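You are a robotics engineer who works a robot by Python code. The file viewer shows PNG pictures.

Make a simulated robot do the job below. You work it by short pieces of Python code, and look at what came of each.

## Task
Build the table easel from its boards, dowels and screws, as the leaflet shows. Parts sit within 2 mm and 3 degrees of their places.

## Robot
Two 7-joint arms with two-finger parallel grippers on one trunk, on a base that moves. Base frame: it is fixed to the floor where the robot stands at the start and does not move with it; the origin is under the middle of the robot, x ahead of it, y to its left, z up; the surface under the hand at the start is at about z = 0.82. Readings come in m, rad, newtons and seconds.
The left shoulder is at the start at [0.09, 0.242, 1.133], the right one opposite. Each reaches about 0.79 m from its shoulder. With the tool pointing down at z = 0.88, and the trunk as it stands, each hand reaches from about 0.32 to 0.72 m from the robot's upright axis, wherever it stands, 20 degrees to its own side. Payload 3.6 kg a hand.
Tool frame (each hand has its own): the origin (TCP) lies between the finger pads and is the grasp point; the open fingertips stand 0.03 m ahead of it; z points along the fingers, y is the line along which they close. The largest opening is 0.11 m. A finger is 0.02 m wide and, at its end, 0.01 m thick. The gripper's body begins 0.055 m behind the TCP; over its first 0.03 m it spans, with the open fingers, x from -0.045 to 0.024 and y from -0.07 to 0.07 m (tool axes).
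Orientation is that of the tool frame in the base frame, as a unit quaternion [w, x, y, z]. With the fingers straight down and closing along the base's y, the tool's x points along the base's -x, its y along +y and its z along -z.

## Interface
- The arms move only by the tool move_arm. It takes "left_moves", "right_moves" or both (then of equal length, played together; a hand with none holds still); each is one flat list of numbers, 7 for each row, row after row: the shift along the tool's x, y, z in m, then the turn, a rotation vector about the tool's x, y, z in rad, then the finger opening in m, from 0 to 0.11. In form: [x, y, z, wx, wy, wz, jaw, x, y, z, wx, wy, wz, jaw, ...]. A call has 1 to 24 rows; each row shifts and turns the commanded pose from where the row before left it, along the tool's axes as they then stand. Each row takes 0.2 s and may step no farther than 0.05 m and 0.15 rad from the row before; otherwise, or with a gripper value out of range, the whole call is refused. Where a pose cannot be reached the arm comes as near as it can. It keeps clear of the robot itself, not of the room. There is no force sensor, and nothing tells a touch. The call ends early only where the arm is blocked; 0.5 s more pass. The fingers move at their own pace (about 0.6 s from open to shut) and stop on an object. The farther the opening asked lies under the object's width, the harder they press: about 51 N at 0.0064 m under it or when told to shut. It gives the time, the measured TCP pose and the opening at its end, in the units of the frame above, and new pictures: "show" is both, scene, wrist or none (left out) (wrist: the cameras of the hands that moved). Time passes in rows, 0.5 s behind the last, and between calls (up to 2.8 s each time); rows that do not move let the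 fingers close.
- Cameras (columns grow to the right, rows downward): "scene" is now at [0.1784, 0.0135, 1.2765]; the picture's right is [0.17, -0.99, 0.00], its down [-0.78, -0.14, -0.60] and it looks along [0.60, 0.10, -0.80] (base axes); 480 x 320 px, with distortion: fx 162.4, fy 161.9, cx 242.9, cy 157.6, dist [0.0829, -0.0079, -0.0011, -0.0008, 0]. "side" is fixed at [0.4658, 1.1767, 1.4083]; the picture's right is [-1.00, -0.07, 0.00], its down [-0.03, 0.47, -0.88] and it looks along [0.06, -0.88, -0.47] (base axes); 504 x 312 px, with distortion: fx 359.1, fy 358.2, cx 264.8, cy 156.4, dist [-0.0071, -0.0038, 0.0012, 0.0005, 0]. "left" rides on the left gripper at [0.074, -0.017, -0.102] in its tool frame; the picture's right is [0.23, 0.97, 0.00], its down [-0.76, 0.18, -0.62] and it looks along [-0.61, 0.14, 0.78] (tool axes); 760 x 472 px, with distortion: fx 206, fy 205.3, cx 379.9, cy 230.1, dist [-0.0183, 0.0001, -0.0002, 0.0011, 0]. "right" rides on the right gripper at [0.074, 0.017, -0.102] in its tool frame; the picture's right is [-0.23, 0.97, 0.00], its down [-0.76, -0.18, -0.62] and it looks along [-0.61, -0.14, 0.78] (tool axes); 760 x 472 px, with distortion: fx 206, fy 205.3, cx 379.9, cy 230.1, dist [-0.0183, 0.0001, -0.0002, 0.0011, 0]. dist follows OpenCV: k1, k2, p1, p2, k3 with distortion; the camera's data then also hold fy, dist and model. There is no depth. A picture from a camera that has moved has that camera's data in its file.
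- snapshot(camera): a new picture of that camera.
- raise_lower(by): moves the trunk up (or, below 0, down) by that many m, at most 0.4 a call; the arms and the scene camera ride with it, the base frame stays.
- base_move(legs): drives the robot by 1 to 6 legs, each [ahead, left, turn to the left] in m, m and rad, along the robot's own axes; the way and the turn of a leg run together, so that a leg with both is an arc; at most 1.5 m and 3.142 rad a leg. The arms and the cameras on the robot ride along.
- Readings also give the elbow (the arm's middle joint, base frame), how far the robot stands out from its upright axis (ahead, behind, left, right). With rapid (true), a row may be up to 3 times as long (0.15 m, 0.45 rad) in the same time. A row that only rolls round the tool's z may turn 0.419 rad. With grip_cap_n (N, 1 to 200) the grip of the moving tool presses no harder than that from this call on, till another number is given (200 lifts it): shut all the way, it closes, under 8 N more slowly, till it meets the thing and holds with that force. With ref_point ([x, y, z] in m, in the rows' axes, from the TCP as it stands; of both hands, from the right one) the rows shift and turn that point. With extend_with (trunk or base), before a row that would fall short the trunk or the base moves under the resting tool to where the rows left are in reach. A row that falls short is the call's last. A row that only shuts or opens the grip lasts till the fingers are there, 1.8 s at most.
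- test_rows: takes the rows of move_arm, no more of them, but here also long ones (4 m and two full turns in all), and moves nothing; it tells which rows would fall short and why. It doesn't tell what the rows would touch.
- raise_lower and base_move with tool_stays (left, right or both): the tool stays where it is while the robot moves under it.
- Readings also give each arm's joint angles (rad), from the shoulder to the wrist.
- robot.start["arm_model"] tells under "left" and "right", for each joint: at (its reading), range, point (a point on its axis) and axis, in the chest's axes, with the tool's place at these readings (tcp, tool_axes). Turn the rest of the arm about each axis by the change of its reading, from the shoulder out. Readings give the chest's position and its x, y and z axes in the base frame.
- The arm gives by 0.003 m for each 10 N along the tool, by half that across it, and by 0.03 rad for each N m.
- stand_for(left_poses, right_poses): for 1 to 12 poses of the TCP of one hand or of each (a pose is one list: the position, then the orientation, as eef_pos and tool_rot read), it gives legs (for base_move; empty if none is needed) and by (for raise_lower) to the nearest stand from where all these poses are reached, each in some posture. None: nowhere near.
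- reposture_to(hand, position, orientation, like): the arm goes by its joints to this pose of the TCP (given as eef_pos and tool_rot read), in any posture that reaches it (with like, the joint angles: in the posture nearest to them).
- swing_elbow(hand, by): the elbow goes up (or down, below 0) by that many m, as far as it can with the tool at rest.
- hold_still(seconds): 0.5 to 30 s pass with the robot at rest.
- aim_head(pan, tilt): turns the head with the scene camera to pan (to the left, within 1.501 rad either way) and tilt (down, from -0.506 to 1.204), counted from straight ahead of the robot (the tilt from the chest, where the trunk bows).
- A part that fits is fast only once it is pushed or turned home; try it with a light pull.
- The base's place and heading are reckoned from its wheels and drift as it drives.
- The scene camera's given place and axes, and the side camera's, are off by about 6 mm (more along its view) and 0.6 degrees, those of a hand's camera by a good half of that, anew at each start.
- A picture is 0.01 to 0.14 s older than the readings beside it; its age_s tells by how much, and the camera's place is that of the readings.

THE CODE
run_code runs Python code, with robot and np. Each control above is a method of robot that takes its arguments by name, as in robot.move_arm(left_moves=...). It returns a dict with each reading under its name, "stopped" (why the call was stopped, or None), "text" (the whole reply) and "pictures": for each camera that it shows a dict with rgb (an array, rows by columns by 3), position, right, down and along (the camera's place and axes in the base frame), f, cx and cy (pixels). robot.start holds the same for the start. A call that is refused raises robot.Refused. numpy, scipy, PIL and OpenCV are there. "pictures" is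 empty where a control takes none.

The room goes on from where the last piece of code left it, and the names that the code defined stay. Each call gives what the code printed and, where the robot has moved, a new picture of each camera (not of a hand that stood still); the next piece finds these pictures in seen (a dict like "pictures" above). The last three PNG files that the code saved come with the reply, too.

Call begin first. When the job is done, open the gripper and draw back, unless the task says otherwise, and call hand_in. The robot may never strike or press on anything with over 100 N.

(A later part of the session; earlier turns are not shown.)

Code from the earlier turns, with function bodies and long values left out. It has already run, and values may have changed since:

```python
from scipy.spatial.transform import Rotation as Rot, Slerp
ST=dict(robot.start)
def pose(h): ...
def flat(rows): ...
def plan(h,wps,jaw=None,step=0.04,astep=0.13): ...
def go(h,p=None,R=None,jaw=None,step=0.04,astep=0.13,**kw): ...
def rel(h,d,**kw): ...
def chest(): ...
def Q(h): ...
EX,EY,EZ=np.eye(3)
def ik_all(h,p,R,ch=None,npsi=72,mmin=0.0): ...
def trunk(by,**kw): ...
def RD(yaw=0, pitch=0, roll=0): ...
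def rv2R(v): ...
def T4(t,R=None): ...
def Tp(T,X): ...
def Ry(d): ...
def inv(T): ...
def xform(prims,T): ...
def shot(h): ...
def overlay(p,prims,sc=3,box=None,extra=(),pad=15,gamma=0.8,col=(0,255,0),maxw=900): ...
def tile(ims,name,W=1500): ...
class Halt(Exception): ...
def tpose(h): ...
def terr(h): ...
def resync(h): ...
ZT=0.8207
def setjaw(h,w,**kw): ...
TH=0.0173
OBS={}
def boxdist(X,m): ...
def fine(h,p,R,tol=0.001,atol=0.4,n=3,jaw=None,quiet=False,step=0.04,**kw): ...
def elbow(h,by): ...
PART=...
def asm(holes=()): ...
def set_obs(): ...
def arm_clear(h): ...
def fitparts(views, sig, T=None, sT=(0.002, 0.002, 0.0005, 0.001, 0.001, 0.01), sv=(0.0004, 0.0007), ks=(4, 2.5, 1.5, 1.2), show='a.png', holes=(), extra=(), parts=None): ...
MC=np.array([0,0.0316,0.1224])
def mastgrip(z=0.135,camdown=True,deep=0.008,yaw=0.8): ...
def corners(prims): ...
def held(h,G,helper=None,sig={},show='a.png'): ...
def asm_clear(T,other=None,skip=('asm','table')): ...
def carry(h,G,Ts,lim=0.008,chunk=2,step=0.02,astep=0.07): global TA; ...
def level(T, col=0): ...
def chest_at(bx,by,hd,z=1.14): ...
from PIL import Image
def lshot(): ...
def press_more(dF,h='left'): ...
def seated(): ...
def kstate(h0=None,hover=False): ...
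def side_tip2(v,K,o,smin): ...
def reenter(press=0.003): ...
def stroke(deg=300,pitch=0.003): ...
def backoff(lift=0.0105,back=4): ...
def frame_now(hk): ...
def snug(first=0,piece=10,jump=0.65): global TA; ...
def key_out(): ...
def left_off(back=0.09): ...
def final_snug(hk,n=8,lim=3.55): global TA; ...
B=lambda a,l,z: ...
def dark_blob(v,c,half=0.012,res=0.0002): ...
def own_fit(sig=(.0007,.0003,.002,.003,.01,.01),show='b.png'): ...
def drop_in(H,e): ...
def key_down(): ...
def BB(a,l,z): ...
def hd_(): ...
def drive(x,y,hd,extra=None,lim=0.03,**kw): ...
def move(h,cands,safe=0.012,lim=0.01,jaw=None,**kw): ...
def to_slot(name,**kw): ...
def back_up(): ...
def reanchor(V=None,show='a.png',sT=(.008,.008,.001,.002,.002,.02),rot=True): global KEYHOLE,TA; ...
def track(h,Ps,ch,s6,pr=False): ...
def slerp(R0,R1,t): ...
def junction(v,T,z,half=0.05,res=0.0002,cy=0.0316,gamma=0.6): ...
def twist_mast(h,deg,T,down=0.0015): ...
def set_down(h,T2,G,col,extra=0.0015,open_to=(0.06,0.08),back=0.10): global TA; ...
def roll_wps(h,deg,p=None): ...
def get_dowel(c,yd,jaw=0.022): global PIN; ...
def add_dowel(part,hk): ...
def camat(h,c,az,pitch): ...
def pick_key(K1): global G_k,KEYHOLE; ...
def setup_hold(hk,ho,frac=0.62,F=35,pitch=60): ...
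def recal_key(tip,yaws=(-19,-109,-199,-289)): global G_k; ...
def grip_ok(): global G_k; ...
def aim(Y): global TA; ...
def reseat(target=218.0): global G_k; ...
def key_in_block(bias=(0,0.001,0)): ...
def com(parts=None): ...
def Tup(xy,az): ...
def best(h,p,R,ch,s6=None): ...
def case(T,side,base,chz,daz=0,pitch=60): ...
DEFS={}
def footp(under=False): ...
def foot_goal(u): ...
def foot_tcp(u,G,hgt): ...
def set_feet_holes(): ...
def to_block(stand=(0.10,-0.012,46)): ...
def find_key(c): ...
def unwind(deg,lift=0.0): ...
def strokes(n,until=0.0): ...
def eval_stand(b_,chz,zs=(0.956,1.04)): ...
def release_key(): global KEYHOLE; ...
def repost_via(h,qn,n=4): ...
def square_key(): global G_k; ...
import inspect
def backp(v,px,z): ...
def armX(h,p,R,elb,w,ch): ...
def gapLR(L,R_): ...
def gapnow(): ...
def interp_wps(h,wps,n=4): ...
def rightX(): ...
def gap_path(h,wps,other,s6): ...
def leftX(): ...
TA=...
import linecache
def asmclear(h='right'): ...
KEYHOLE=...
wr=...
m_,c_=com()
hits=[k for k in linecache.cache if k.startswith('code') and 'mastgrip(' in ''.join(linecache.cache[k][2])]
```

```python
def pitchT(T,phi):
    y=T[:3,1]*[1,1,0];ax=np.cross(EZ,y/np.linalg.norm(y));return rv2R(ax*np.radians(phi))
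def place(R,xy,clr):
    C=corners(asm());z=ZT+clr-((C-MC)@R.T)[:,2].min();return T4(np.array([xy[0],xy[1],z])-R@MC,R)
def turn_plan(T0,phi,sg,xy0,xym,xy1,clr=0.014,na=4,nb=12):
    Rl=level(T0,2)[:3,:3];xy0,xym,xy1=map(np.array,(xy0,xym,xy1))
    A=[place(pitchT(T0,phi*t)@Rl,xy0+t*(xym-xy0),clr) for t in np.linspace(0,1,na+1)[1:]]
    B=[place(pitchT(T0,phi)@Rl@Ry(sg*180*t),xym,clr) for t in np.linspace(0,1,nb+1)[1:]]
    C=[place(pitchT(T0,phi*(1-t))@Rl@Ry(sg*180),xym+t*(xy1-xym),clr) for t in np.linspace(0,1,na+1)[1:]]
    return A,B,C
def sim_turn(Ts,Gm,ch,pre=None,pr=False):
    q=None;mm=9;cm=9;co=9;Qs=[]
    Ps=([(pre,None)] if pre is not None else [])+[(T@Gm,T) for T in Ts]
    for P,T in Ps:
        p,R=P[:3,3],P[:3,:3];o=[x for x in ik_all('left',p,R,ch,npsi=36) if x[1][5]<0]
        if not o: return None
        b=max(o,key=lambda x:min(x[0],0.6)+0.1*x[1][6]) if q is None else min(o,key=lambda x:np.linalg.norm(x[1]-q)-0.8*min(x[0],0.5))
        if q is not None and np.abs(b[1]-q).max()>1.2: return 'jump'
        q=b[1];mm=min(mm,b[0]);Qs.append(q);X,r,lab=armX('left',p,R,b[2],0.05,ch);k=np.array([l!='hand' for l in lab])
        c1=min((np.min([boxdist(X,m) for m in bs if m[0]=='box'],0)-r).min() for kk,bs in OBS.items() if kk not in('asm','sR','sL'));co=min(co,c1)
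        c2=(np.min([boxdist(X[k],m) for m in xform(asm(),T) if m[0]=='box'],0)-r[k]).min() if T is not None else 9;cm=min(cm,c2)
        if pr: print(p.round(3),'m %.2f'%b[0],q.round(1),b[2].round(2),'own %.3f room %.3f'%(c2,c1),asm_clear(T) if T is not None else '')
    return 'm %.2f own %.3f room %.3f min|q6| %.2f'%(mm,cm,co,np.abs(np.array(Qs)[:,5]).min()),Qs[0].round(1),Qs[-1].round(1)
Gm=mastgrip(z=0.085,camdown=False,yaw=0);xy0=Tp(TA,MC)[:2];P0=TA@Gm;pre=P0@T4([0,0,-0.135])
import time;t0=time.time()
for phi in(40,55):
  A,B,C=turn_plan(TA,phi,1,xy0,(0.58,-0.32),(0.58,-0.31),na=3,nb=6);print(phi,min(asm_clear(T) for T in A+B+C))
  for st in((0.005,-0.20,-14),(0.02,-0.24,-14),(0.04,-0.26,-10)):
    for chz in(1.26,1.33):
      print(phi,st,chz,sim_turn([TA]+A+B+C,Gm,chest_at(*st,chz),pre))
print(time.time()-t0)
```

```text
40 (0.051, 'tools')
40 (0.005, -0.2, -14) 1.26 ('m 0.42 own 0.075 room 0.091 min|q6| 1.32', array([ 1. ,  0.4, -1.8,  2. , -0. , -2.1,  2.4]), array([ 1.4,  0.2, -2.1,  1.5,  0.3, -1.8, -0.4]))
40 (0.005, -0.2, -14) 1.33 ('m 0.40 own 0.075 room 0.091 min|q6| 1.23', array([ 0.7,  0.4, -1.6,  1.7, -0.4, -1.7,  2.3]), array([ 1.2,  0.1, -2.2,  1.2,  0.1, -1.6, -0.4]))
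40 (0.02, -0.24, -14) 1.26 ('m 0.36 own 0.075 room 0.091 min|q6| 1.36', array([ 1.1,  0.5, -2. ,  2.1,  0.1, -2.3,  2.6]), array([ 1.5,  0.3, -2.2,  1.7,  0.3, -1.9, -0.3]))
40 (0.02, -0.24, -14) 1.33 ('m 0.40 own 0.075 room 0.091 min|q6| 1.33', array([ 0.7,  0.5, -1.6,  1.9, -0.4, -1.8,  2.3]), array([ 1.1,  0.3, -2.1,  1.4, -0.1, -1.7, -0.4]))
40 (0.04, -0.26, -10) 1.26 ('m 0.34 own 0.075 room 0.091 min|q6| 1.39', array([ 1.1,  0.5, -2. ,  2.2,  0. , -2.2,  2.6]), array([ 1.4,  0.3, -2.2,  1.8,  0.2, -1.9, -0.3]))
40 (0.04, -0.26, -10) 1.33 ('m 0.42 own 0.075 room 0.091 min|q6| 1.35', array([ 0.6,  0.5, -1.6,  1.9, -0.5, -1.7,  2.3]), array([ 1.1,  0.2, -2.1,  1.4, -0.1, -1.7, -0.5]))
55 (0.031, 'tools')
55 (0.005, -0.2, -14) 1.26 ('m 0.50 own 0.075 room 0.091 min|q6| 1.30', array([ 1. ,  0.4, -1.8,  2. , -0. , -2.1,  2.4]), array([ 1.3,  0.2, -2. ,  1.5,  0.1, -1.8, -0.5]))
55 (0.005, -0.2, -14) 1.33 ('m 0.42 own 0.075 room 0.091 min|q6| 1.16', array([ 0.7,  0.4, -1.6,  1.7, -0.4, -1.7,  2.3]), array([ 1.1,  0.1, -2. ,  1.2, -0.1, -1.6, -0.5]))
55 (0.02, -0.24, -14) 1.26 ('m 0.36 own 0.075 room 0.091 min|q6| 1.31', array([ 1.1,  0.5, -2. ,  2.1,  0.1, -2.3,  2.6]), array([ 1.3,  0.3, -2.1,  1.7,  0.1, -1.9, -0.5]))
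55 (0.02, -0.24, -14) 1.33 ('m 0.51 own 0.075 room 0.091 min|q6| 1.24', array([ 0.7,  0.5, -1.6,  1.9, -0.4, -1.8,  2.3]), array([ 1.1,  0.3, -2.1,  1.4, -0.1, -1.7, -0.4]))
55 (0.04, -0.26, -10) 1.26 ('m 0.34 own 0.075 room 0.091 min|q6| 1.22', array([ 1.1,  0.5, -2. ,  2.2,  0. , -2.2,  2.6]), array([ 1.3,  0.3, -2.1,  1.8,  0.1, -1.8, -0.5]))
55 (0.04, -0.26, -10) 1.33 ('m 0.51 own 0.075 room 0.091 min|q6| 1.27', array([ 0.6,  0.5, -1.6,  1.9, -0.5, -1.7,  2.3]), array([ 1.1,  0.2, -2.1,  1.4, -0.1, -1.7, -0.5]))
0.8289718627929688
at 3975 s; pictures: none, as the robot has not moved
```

```python
try:
    move('right',[[(BB(0.47,-0.17,1.47),RD(hd_()-10,25))],[(BB(0.47,-0.17,1.45),RD(hd_()-30,10))]],jaw=0.08);resync('right')
    move('left',[[(BB(0.47,0.14,1.50),RD(hd_()-20,45))]],jaw=0.08);resync('left')
    drive(0.03,-0.05,20);drive(0.005,-0.20,-14);print(pose('left')[0],pose('right')[0],Q('left'),Q('right'),ST['right_elbow'])
    V=[shot('left'),shot('right')];tile([overlay(p,xform(asm(),TA),sc=1,box=(0,0,760,472)) for p in V],'a.png')
except Halt as e: print('HALT',e)
```

```text
ok, clearance 0.167
right at [0.4606 0.4516 1.4724] [ 1.854  0.668 -1.47   1.871 -2.405  2.065 -2.487] elb [0.5809, 0.1618, 1.5841] clear 0.351 asm w 0.0799
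ok, clearance 0.144
left at [0.1902 0.5996 1.5008] [ 1.742  0.81  -1.316  2.098  1.709 -1.648  1.463] elb [-0.1853, 0.5569, 1.5524] clear 0.665 leaflet w 0.0801
  drive clearance 0.263 asm
base [0.0275, -0.0508, 0.354] None {}
  drive clearance 0.096 fenceR
base [0.0023, -0.2122, -0.252] None {}
[ 0.4923 -0.1861  1.5014] [ 0.417  -0.4861  1.472 ] [ 1.742  0.812 -1.316  2.1    1.71  -1.648  1.461] [ 1.855  0.668 -1.471  1.869 -2.405  2.066 -2.485] [0.1665, -0.6732, 1.5783]
at 3985 s; pictures: scene, right, left, side, a.png
```

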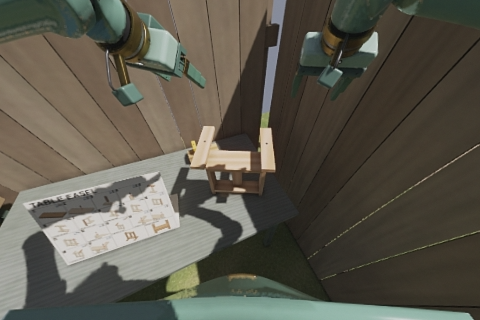

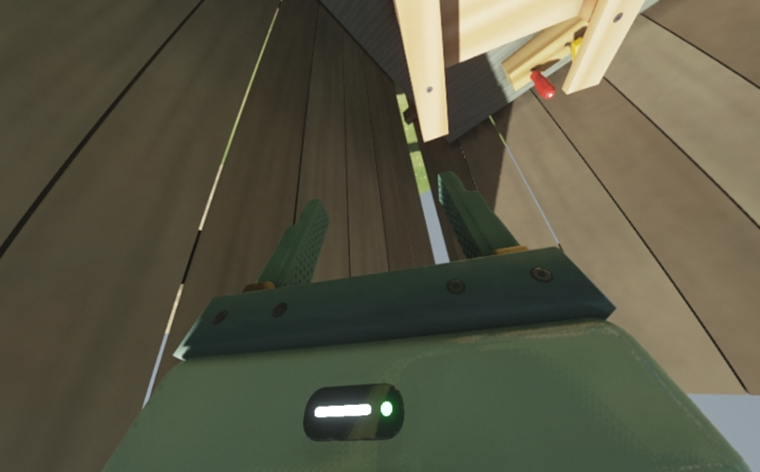

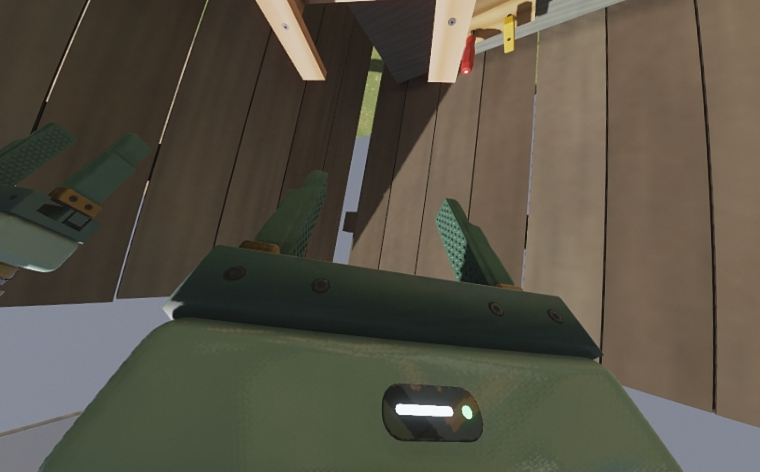

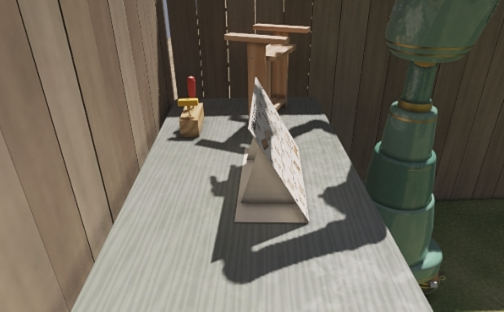

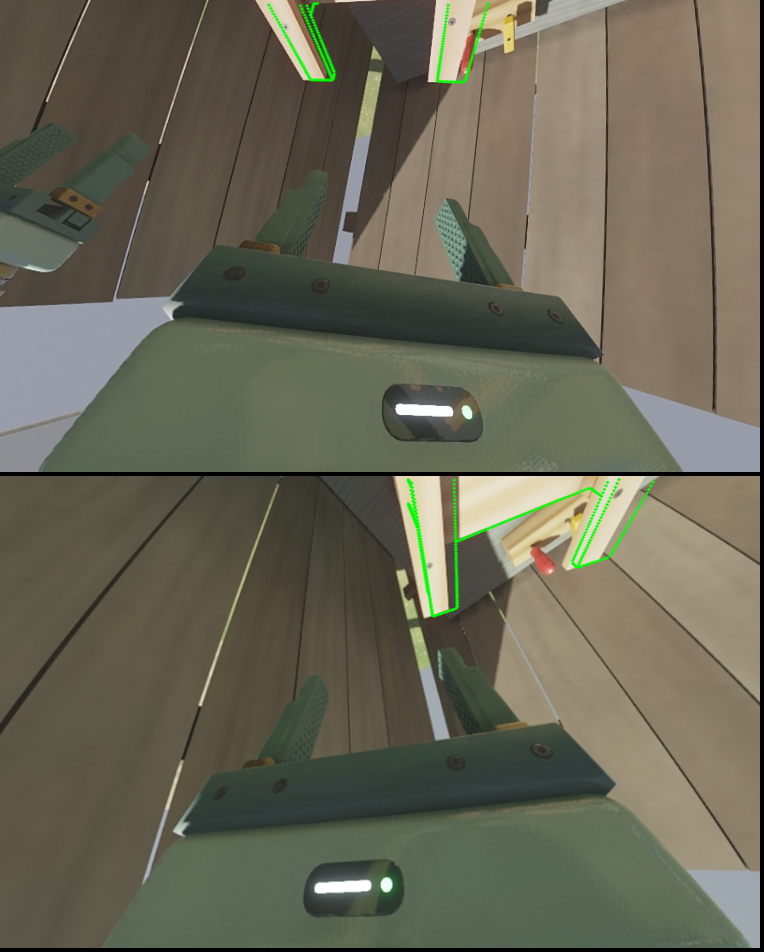

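```python
D=T4([-0.004,-0.017,0])
for k in OBS: OBS[k]=xform(OBS[k],D)
TA=D@TA;KEYHOLE=Tp(D,KEYHOLE);set_obs()
reanchor(V);xy0=Tp(TA,MC)[:2];print(xy0,np.degrees(np.arctan2(TA[1,1],TA[0,1])))
bx,by,bh=ST['robot x, y, heading'];ch=chest_at(bx,by,np.degrees(bh),1.30)
A,B,C=turn_plan(TA,50,1,xy0,(0.555,-0.345),(0.572,-0.29));print(min(asm_clear(T) for T in A+B+C),max(Tp(T,corners(asm()))[:,2].max() for T in A+B+C))
for p,a_,pt in[([0.42,-0.52,1.50],20,35),([0.42,-0.52,1.50],10,45),([0.40,-0.55,1.47],25,40),([0.40,-0.55,1.45],35,45),([0.38,-0.58,1.42],40,45)]:
    p=np.array(p);R=RD(a_,pt);b=best('right',p,R,ch,1)
    if b is None: print(p,'none');continue
    X,r,lab=armX('right',p,R,b[2],0.08,ch)
    print(p,a_,pt,'m %.2f'%b[0],b[1].round(1),b[2].round(2),'fence %.3f'%(boxdist(X,OBS['fenceR'][0])-r).min(),'easel %.3f'%min((np.min([boxdist(X,m) for m in xform(asm(),T) if m[0]=='box'],0)-r).min() for T in [TA]+A+B+C))
```

```text
fit: pts [(158, 160), (222, 226)] med px 0.17
  frame [-2.2  1.5  0.9] [ 0.07  0.02 -0.21] sd [0.4 0.4 0.4]
  shift [-2.2  1.5  0. ] turn -0.21
[ 0.5853 -0.3199] -16.530725141126087
(0.054, 'tools') 1.250287594158544
[ 0.42 -0.52  1.5 ] 20 35 m 0.46 [ 2.1  0.6 -1.   1.4 -2.4  2.4  2.5] [ 0.17 -0.67  1.43] fence 0.114 easel 0.253
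[ 0.42 -0.52  1.5 ] 10 45 m 0.14 [ 1.9  0.6 -0.7  1.6 -2.7  2.4  2.7] [ 0.19 -0.67  1.39] fence 0.108 easel 0.253
[ 0.4  -0.55  1.47] 25 40 m 0.48 [ 1.9  0.7 -0.8  1.6 -2.4  2.3  2.5] [ 0.16 -0.7   1.38] fence 0.079 easel 0.234
[ 0.4  -0.55  1.45] 35 45 m 0.54 [ 1.7  0.7 -0.6  1.6 -2.3  2.3  2.4] [ 0.16 -0.71  1.34] fence 0.074 easel 0.215
[ 0.38 -0.58  1.42] 40 45 m 0.67 [ 1.6  0.9 -0.6  1.7 -2.2  2.2  2.3] [ 0.13 -0.73  1.31] fence 0.055 easel 0.194
at 3985 s; pictures: a.png
```

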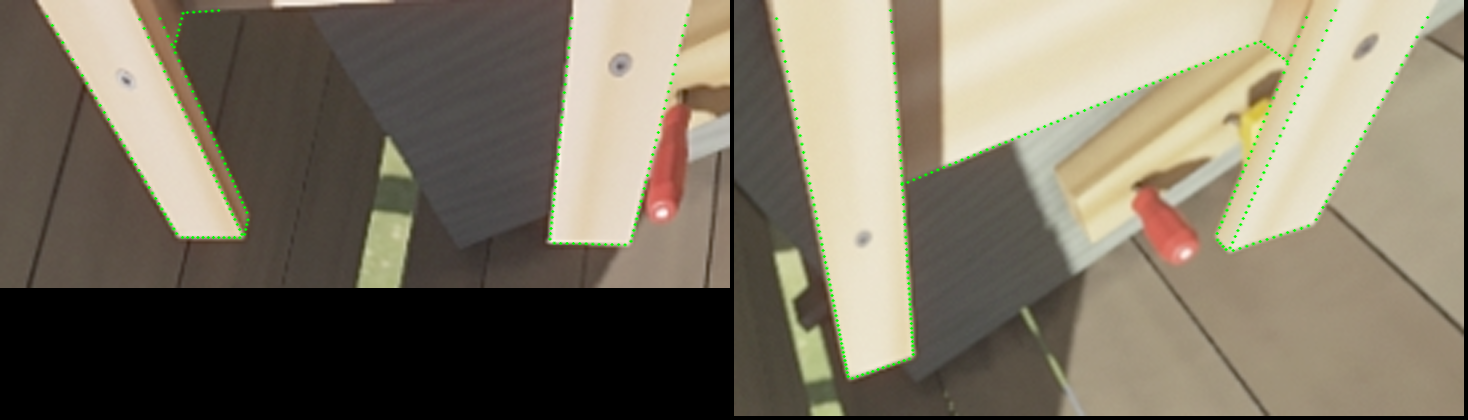

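```python
try:
    trunk(-0.11,tool_stays='right');resync('left');resync('right')
    trunk(1.30-ST['chest position'][2]);resync('left');resync('right');print(pose('left')[0],pose('right')[0],Q('left'),Q('right'),asmclear('left'),asmclear('right'),arm_clear('right'))
    P0=TA@Gm;R0=P0[:3,:3];f_=R0[:,2];pre=P0[:3,3]-0.10*f_;a=pre-0.05*f_;print(pre,a)
    wl=[(a+[0.01,0.01,0.22],RD(-30,45)),(a+[0,0,0.12],RD(-20,50)),(a+[0,0,0.04],RD(-16,70)),(a,R0),(pre,R0)]
    gap_path('left',wl,armX('right',*pose('right'),np.array(ST['right_elbow']),0.08,chest()),-1)
    print(robot.test_rows(left_moves=flat(plan('left',wl)))['text'][:300])
except Halt as e: print('HALT',e)
```

```text
chest [0.0109, -0.2095, 1.3981] [-0.51, 0.253] None {}
chest [0.0248, -0.2132, 1.299] [-0.412, 0.351] None {}
[ 0.4923 -0.1856  1.2946] [ 0.4161 -0.4866  1.3752] [ 1.84   0.84  -1.33   2.176  1.742 -1.667  1.525] [ 2.405  0.606 -1.765  1.719 -1.965  1.948 -2.534] 0.086 0.163 (0.12957403260326972, 'fenceR')
[ 0.4817 -0.2892  1.0181] [ 0.4338 -0.275   1.0181]
[ 0.476 -0.213  1.276] m 0.31 [ 1.8  0.7 -1.4  2.2  1.7 -1.7  1.7] elb [0.38 0.14 1.35] (0.146, 'hand', 'hand') obs 0.067 asm
[ 0.46  -0.239  1.257] m 0.29 [ 1.9  0.7 -1.5  2.2  1.6 -1.7  1.8] elb [0.39 0.12 1.37] (0.129, 'hand', 'hand') obs 0.051 asm
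[ 0.444 -0.265  1.238] m 0.29 [ 1.9  0.5 -1.6  2.2  1.6 -1.7  2. ] elb [0.4  0.08 1.38] (0.121, 'hand', 'hand') obs 0.056 asm
[ 0.44  -0.268  1.205] m 0.26 [ 1.8  0.5 -1.6  2.3  1.5 -1.8  2.1] elb [0.41 0.07 1.35] (0.137, 'hand', 'hand') obs 0.050 asm
[ 0.437 -0.272  1.171] m 0.25 [ 1.7  0.5 -1.6  2.3  1.4 -1.9  2.3] elb [0.41 0.05 1.32] (0.154, 'hand', 'hand') obs 0.046 asm
[ 0.434 -0.275  1.138] m 0.26 [ 1.6  0.4 -1.7  2.2  1.3 -2.   2.4] elb [0.42 0.04 1.28] (0.173, 'hand', 'hand') obs 0.042 asm
[ 0.434 -0.275  1.111] m 0.26 [ 1.5  0.4 -1.7  2.3  1.1 -2.1  2.5] elb [0.41 0.03 1.24] (0.2, 'hand', 'hand') obs 0.039 asm
[ 0.434 -0.275  1.085] m 0.30 [ 1.3  0.4 -1.8  2.2  0.9 -2.2  2.5] elb [0.4  0.03 1.2 ] (0.228, 'hand', 'hand') obs 0.042 asm
[ 0.434 -0.275  1.058] m 0.37 [ 1.2  0.4 -1.8  2.1  0.6 -2.2  2.5] elb [0.39 0.03 1.17] (0.256, 'hand', 'hand') obs 0.054 asm
[ 0.434 -0.275  1.045] m 0.43 [ 1.1  0.4 -1.8  2.1  0.4 -2.2  2.5] elb [0.37 0.04 1.14] (0.274, 'hand', 'hand') obs 0.062 asm
[ 0.434 -0.275  1.031] m 0.50 [ 1.   0.4 -1.9  2.   0.2 -2.1  2.5] elb [0.36 0.04 1.12] (0.293, 'hand', 'hand') obs 0.070 asm
[ 0.434 -0.275  1.018] m 0.49 [ 1.   0.4 -1.9  1.9 -0.1 -2.1  2.5] elb [0.35 0.04 1.1 ] (0.313, 'hand', 'hand') obs 0.078 asm
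[ 0.45  -0.28   1.018] m 0.51 [ 1.   0.4 -1.9  1.9 -0.1 -2.   2.5] elb [0.35 0.04 1.11] (0.307, 'hand', 'hand') obs 0.071 asm
[ 0.466 -0.284  1.018] m 0.52 [ 1.   0.3 -1.8  1.8 -0.1 -2.   2.5] elb [0.35 0.03 1.11] (0.303, 'hand', 'hand') obs 0.067 asm
[ 0.482 -0.289  1.018] m 0.54 [ 1.   0.3 -1.8  1.8 -0.1 -1.9  2.5] elb [0.36 0.03 1.11] (0.299, 'hand', 'hand') obs 0.066 asm
every row is in reach
at 3989 s; pictures: scene, right, left, side
```

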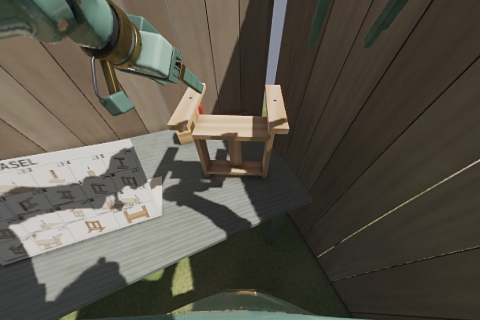

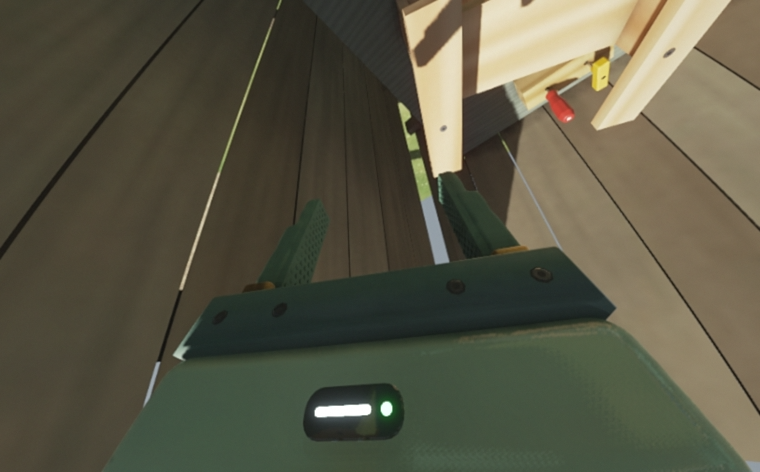

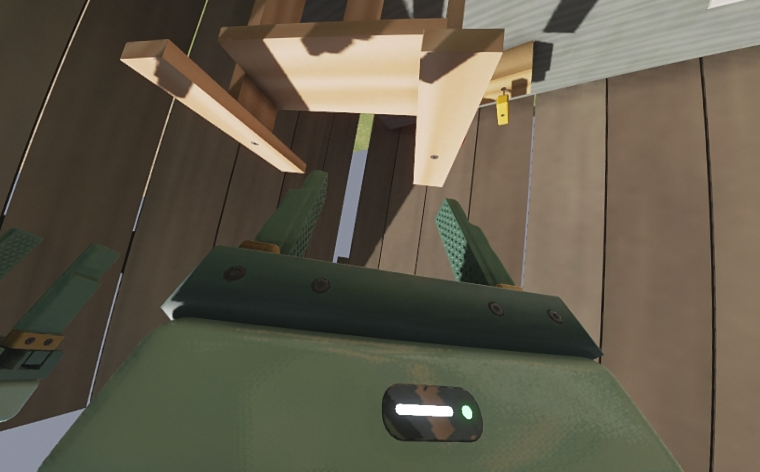

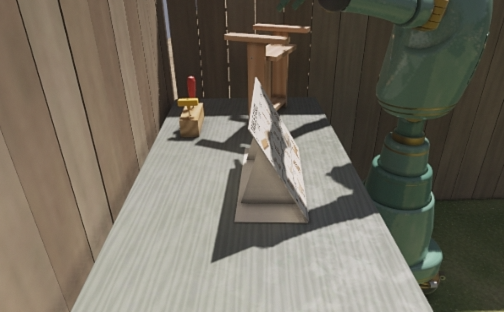

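```python
try:
    move('left',[wl],safe=0.025,lim=0.02,jaw=0.08);resync('left')
    T=fitparts([shot('left'),shot('right')],{'mast':(.0002,.0002,.0001,.001,.001,.05)},sT=(.003,.003,.001,.002,.002,.01));TA=level(T,2);set_obs()
    v=shot('left');Image.fromarray(np.hstack([junction(v,T,TH/2),junction(v,T,0.2448-TH/2)])).save('b.png');print(arm_clear('left'))
except Halt as e: print('HALT',e)
```

```text
ok, clearance 0.04
left at [ 0.4813 -0.2883  1.0172] [ 1.127  0.309 -1.962  1.787  0.075 -2.028  2.616] elb [0.3753, 0.0187, 1.1388] clear 0.124 leaflet w 0.0801
 fit: pts [(283, 286), (236, 273)] med px 0.17
  frame [ 0.7 -0.7 -1.6] [0.16 0.01 0.  ] sd [0.3 0.3 0.3]
   mast [-0.12  0.06  0.  ] [ 0.   -0.    1.45] sd [0.12 0.19 0.1 ] [0.06 0.05 1.01]
code277:4: RuntimeWarning: invalid value encountered in divide
  im=cv2.remap(np.asarray(v['rgb']),uv[...,0],uv[...,1],cv2.INTER_CUBIC).astype(np.float32);im=np.ascontiguousarray((255*np.clip(im/np.percentile(im,90),0,1)**gamma).astype(np.uint8))
code277:4: RuntimeWarning: invalid value encountered in cast
  im=cv2.remap(np.asarray(v['rgb']),uv[...,0],uv[...,1],cv2.INTER_CUBIC).astype(np.float32);im=np.ascontiguousarray((255*np.clip(im/np.percentile(im,90),0,1)**gamma).astype(np.uint8))
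(0.12443008755010876, 'leaflet')
at 3994 s; pictures: scene, left, side, a.png, b.png
```

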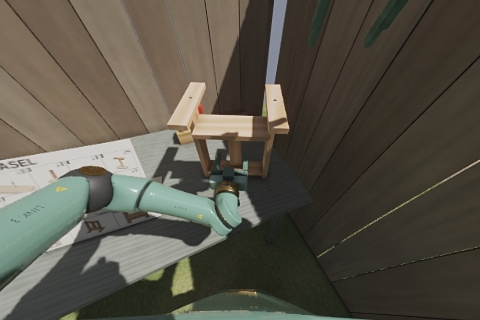

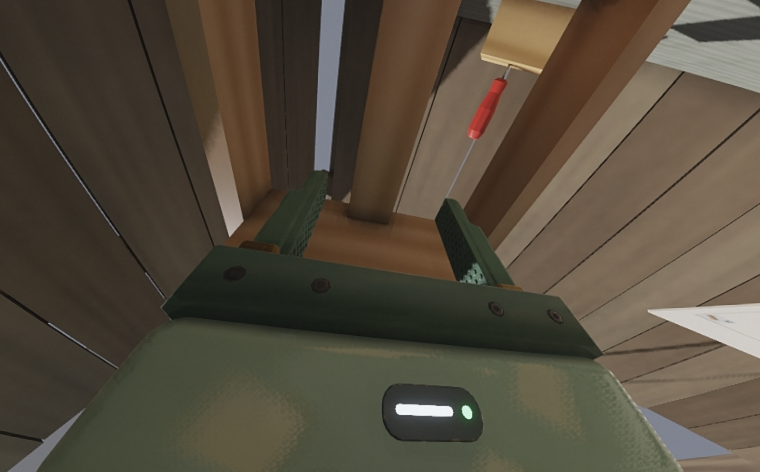

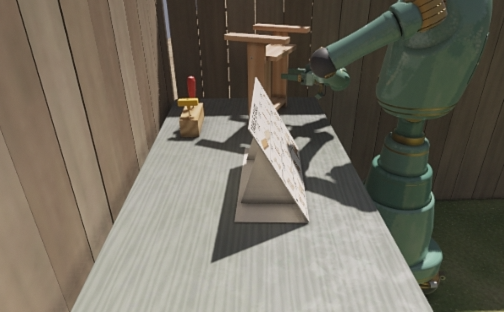

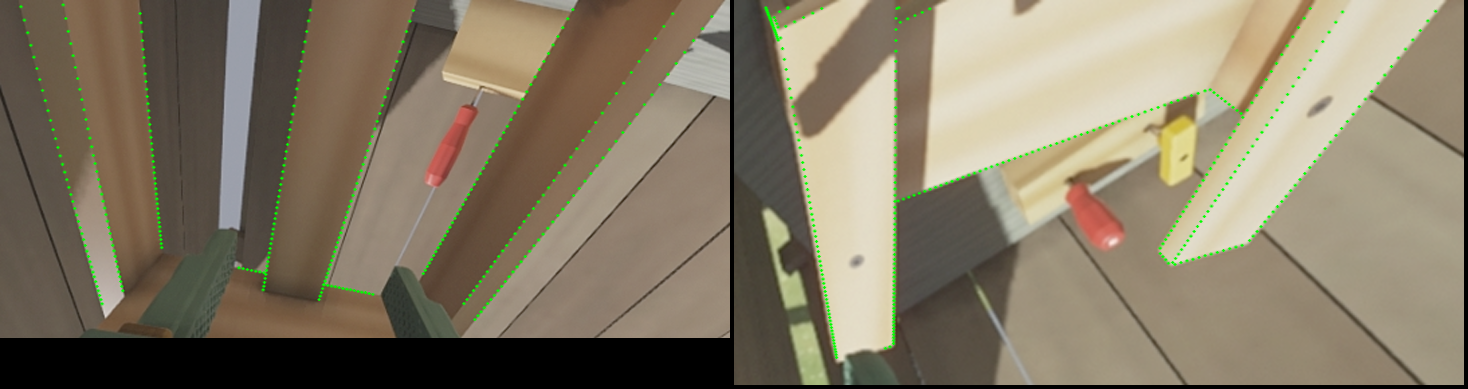

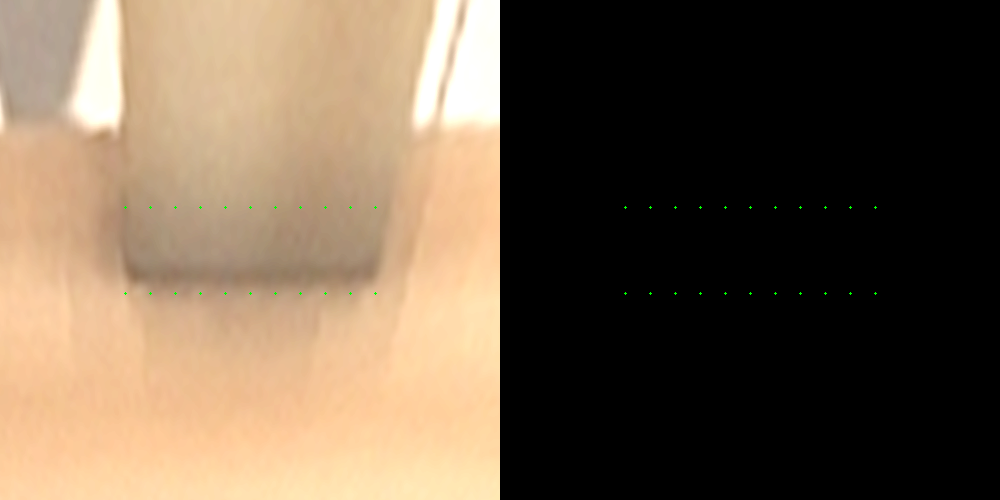

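```python
try:
    P0=TA@Gm
    go('left',P0[:3,3]-0.05*P0[:3,2],P0[:3,:3],step=0.02,quiet=True,check=False)
    fine('left',P0[:3,3],P0[:3,:3],n=2,tol=0.001);print(((tpose('left')[0]-P0[:3,3])*1000).round(1))
    setjaw('left',0.058);setjaw('left',0.0,grip_cap_n=15);print(ST['left_width'],terr('left'));setjaw('left',0.0,grip_cap_n=200);print(ST['left_width'],terr('left'))
    T2=held('left',inv(T4(*tpose('left')))@TA,helper='right',show=None);G0=G=held.G
    rel('left',[0,0,0.013],step=0.003,quiet=True,check=False)
    T2=held('left',G,helper='right',show='a.png');G=held.G;D=inv(G0)@G;print(np.degrees(Rot.from_matrix(D[:3,:3]).as_rotvec()).round(2),(Tp(D,MC)-MC)*1000,terr('left'),Q('left'))
except Halt as e: print('HALT',e)
```

```text
near {'asm': (0.015, 'hand', [0.58, -0.32, 1.02])}
left fine err [-0.7  0.7  0.4] 0.23 deg iters 1
[-0.7  0.7  0.4]
0.0501 (array([-0.2,  0.3,  1. ]), array([-0.29,  0.29, -0.05]))
0.0497 (array([-0.2,  0.3,  1. ]), array([-0.29,  0.29, -0.05]))
 fit: pts [(132, 132), (234, 273)] med px 0.17
  frame [-0.1  0.3 -0.8] [ 0.1  -0.1   0.07] sd [0.3 0.3 0.5]
  w 0.0497 lowest mm -1.0
 fit: pts [(132, 132), (244, 285)] med px 0.18
  frame [-0.2  0.3  0.7] [-0.11 -0.01  0.04] sd [0.3 0.3 0.5]
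  w 0.0497 lowest mm 11.1
[-0.04 -0.11 -0.04] [ 0.1468 -0.2093 -0.6955] (array([ 0.8,  0.4, -0.8]), array([-0.3 ,  0.3 , -0.09])) [ 1.272  0.225 -1.976  1.477  0.061 -1.672  2.581]
at 4001 s; pictures: scene, left, side, a.png
```

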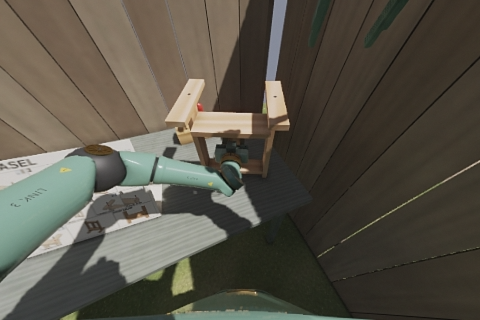

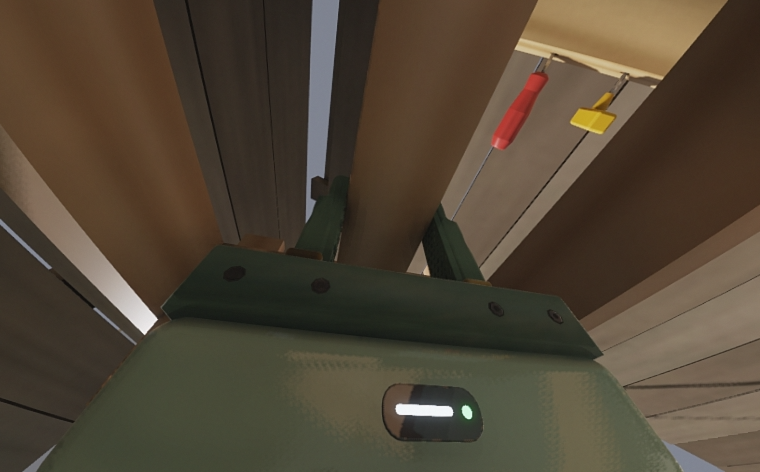

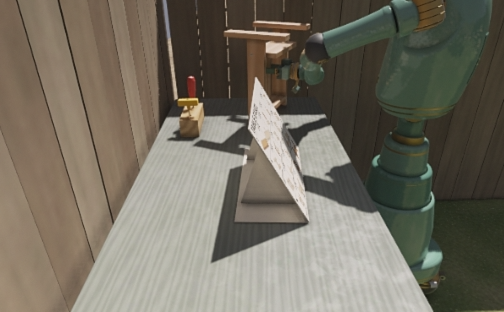

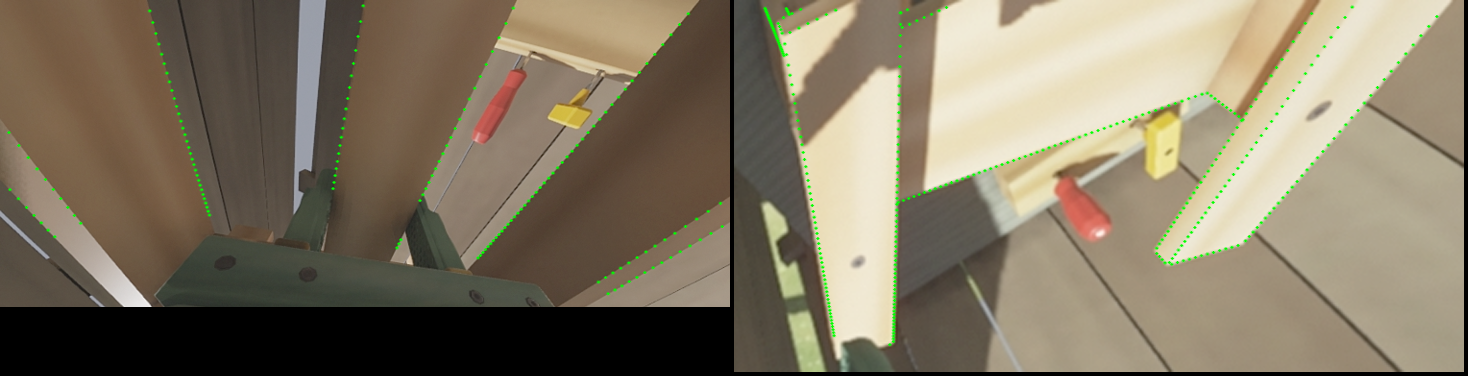

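```python
def gcheck(show='a.png',helper='right'):
    global G,T2
    T2=held('left',G,helper=helper,show=show);G=held.G;D=inv(G0)@G;print('  in-grip turn (easel axes)',np.degrees(Rot.from_matrix(D[:3,:3]).as_rotvec()).round(2),'shift',((Tp(D,MC)-MC)*1000).round(1),terr('left'))
try:
    resync('left');xy0=Tp(T2,MC)[:2]
    A,B,C=turn_plan(T2,50,1,xy0,(0.555,-0.345),(0.572,-0.29),clr=0.016,na=8,nb=24)
    print(sim_turn(A[1::2]+B[2::3]+C[1::2],inv(G),chest()))
    carry('left',G,A,lim=0.02,chunk=3);gcheck()
except Halt as e: print('HALT',e)
```

```text
('m 0.44 own 0.074 room 0.117 min|q6| 1.31', array([ 1.3,  0.3, -1.8,  1.6,  0.2, -1.5,  2.3]), array([ 1.2,  0.3, -2. ,  1.5,  0. , -1.7, -0.5]))
  part clearance (0.054, 'tools')
left at [ 0.5769 -0.3494  0.9882] [ 1.436  0.12  -1.834  1.292  1.068 -1.26   1.841] elb [0.4011, -0.0485, 1.2316] worst (0.08608001320212873, 'asm') w 0.0497
 fit: pts [(131, 132), (371, 410)] med px 0.25
  frame [-0.8 -0.5 -0. ] [-0.38 -1.06 -0.01] sd [0.4 0.3 0.4]
  w 0.0497 lowest mm 13.9
  in-grip turn (easel axes) [-1.17 -0.14  0.02] shift [-0.6  0.5 -0.4] (array([-1.5,  1.8,  0.1]), array([0.09, 0.09, 0.17]))
at 4009 s; pictures: scene, left, side, a.png
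```

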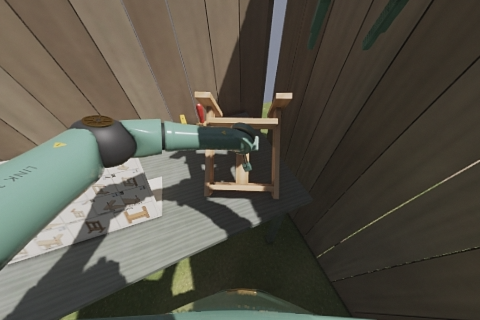

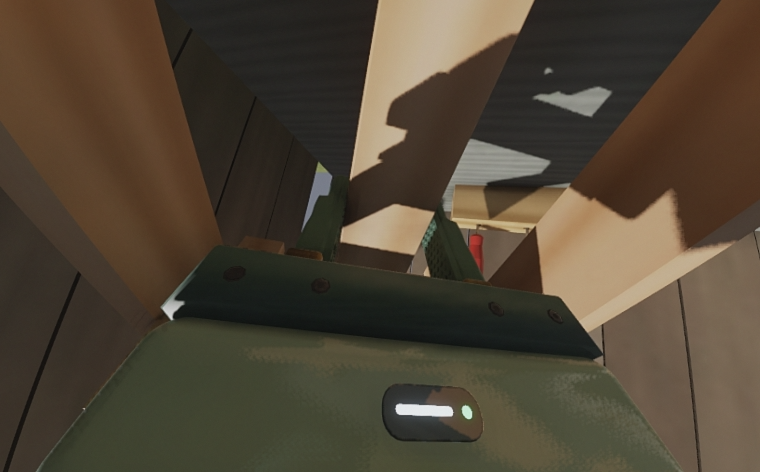

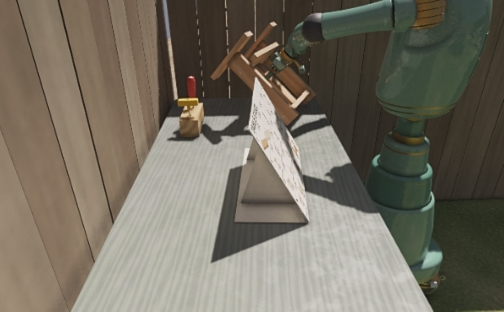

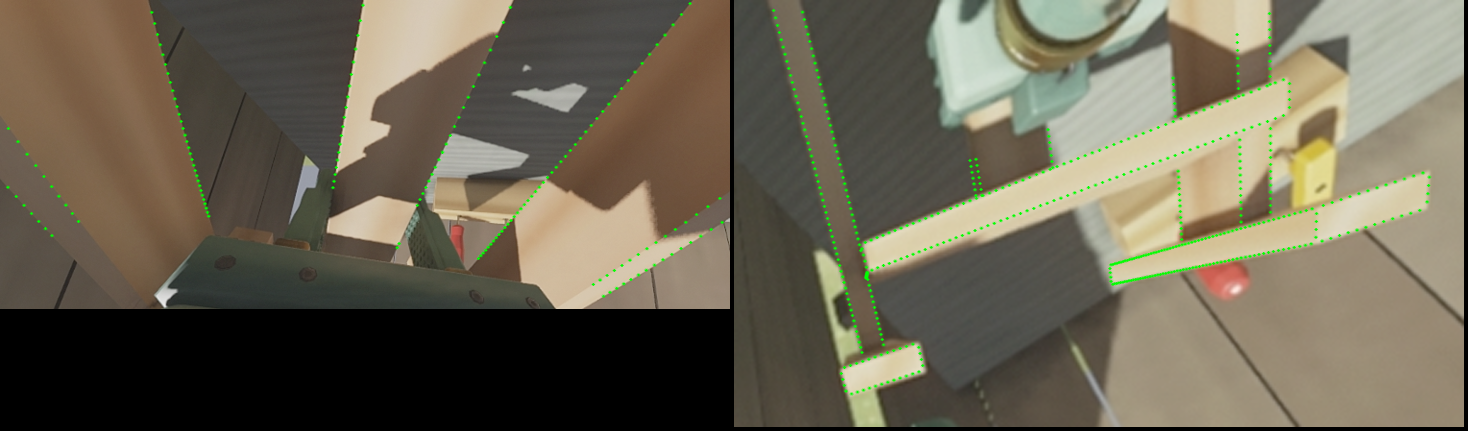

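```python
try:
    for i in(0,6):
        carry('left',G,B[i:i+6],lim=0.02,chunk=4,astep=0.09);gcheck()
        D=inv(G0)@G
        if np.degrees(np.linalg.norm(Rot.from_matrix(D[:3,:3]).as_rotvec()))>4: raise Halt('moved in grip')
except Halt as e: print('HALT',e)
```

```text
part clearance (0.07, 'tools')
left at [ 0.5613 -0.3729  1.0162] [ 1.56   0.037 -1.929  1.299  1.216 -1.293  1.134] elb [0.4019, -0.0751, 1.2667] worst (0.08376240803963582, 'asm') w 0.0497
 fit: pts [(130, 133), (528, 581)] med px 0.18
  frame [ 0.3 -0.1  0.1] [-0.06  0.09  0.16] sd [0.3 0.4 0.3]
  w 0.0497 lowest mm 19.0
  in-grip turn (easel axes) [-1.09 -0.32  0.05] shift [-0.5  0.6 -0.6] (array([-1.4,  2.9,  2.8]), array([ 0.21, -0.15,  0.25]))
  part clearance (0.148, 'leaflet')
left at [ 0.5385 -0.3804  1.0283] [ 1.667 -0.007 -2.039  1.389  1.274 -1.292  0.482] elb [0.3967, -0.0852, 1.2981] worst (0.08406145483780873, 'asm') w 0.0497
 fit: pts [(126, 131), (394, 417)] med px 0.22
  frame [0.8 0.9 0.5] [0.   0.07 0.21] sd [0.3 0.5 0.3]
  w 0.0497 lowest mm 18.2
  in-grip turn (easel axes) [-0.97 -0.49  0.12] shift [-0.   0.4  0.5] (array([-0.8,  0.2,  2.3]), array([ 0.23,  0.03, -0.11]))
at 4017 s; pictures: scene, left, side, a.png
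```

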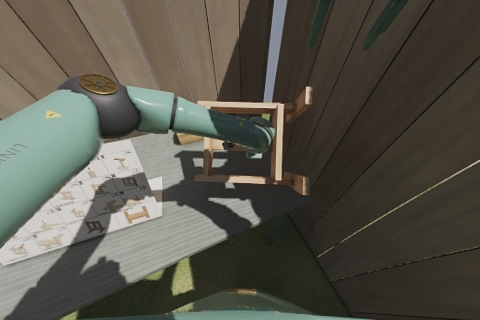

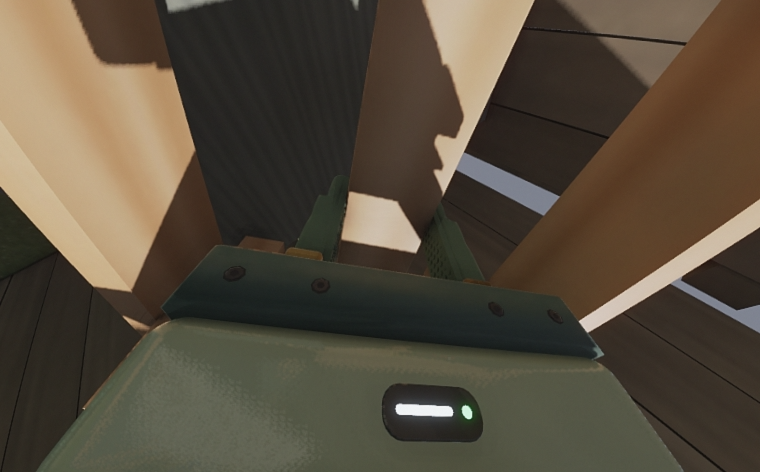

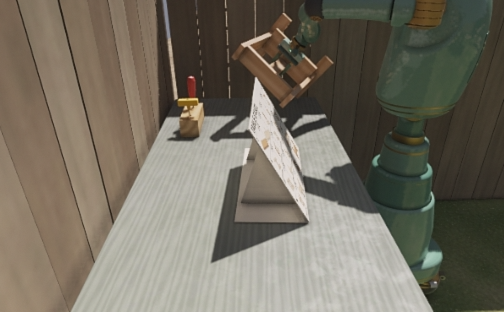

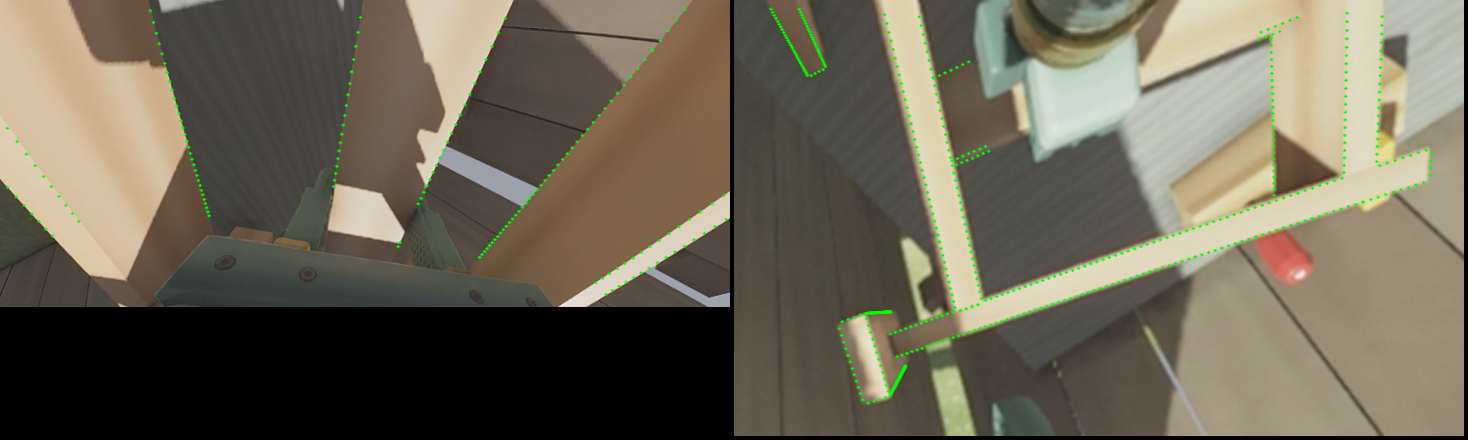

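```python
try:
    for i in(12,18):
        carry('left',G,B[i:i+6],lim=0.02,chunk=4,astep=0.09);gcheck(None)
        D=inv(G0)@G
        if np.degrees(np.linalg.norm(Rot.from_matrix(D[:3,:3]).as_rotvec()))>4: raise Halt('moved in grip')
    carry('left',G,C,lim=0.02,chunk=3);gcheck()
except Halt as e: print('HALT',e)
```

```text
part clearance (0.136, 'leaflet')
left at [ 0.5207 -0.364   1.0696] [ 1.82   0.031 -2.089  1.573  1.34  -1.309 -0.188] elb [0.4008, -0.0752, 1.3485] worst (0.08359485092314585, 'asm') w 0.0497
 fit: pts [(117, 132), (392, 466)] med px 0.19
  frame [0.4 0.1 0.1] [ 0.03 -0.07  0.07] sd [0.4 0.4 0.4]
  w 0.0497 lowest mm 16.4
  in-grip turn (easel axes) [-0.87 -0.52  0.14] shift [0.  0.4 0.9] (array([-0.7,  0.1,  0.5]), array([ 0.06, -0.05,  0.37]))
  part clearance (0.153, 'leaflet')
left at [ 0.5208 -0.335   1.0331] [ 1.813  0.065 -2.218  1.641  1.203 -1.194 -0.88 ] elb [0.4043, -0.0615, 1.3423] worst (0.08366388195693704, 'asm') w 0.0497
 fit: pts [(132, 132), (329, 339)] med px 0.24
  frame [-0.4  0.6 -0.6] [ 0.1   0.06 -0.14] sd [0.4 0.3 0.4]
  w 0.0497 lowest mm 18.7
  in-grip turn (easel axes) [-0.96 -0.36  0.11] shift [-0.3  0.6  0.1] (array([-0.5, -0.8,  3.2]), array([-0.08,  0.33,  0.49]))
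  part clearance (0.102, 'leaflet')
left at [ 0.5632 -0.2882  0.9998] [ 1.328  0.188 -2.234  1.484  0.185 -1.82  -0.29 ] elb [0.3914, -0.0161, 1.1961] worst (0.08405080837053673, 'asm') w 0.0497
 fit: pts [(123, 129), (341, 367)] med px 0.19
  frame [0.4 0.  0.9] [-0.43 -0.73  0.1 ] sd [0.3 0.3 0.5]
  w 0.0497 lowest mm 18.9
  in-grip turn (easel axes) [-0.13 -0.57  0.22] shift [-0.7  0.2  1.2] (array([-1.4, -0.8,  2. ]), array([ 0.63,  0.62, -0.1 ]))
at 4033 s; pictures: scene, left, side, a.png
```

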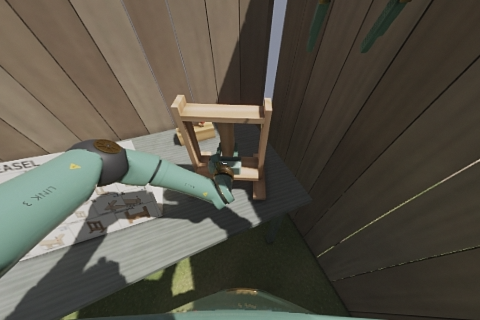

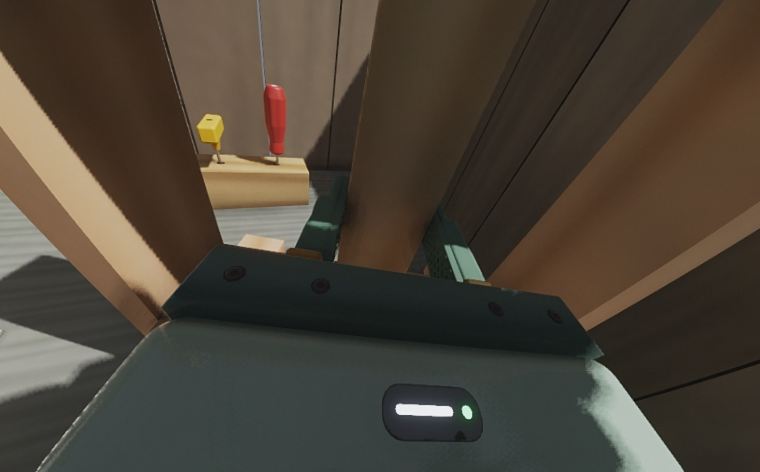

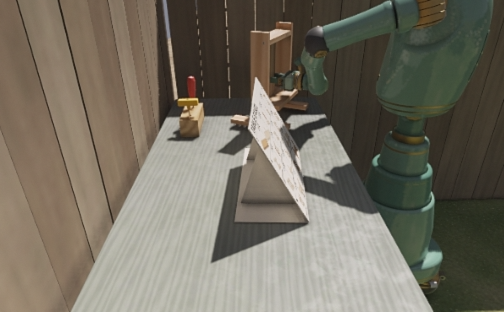

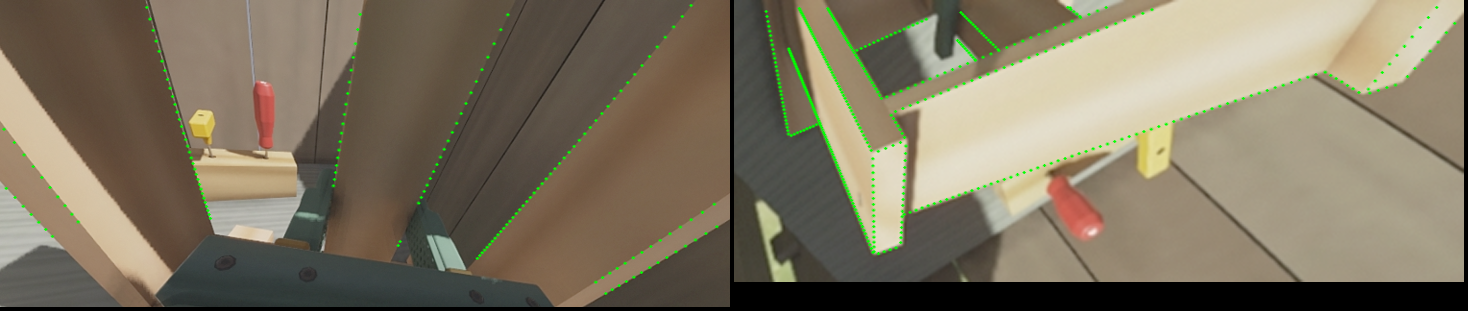

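```python
try:
    Tl=level(T2,2);print(((Tp(Tl,corners(asm()))[:,2].min()-ZT)*1000).round(2),Tl[:3,2])
    set_down('left',T2,G,2)
    T=fitparts([shot('left'),shot('right')],{'mast':(.0002,.0002,.0001,.001,.001,.05)},sT=(.003,.003,.001,.002,.002,.01));TA=level(T,2);set_obs()
    v=shot('left');Image.fromarray(junction(v,T,TH/2)).save('b.png');print(arm_clear('left'),Tp(TA,MC))
except Halt as e: print('HALT',e)
```

```text
0.0 [-0. -0.  1.]
   (array([ 1.6,  2. , -0.3]), array([-0.15,  0.  ,  0.05]))
   (array([1.9, 1.9, 1. ]), array([-0.09,  0.12,  0.07]))
   (array([1.8, 1.9, 2.5]), array([-0.13,  0.09,  0.05]))
 fit: pts [(283, 287), (345, 362)] med px 0.19
  frame [1.4 1.1 0.7] [-0.01  0.12 -0.05] sd [0.3 0.3 0.3]
   mast [ 0.02 -0.16 -0.  ] [-0.01 -0.01 -1.34] sd [0.11 0.17 0.1 ] [0.06 0.05 0.5 ]
(0.10938634885139902, 'table') [ 0.5722 -0.2898  1.0215]
at 4040 s; pictures: scene, left, side, a.png, b.png
```

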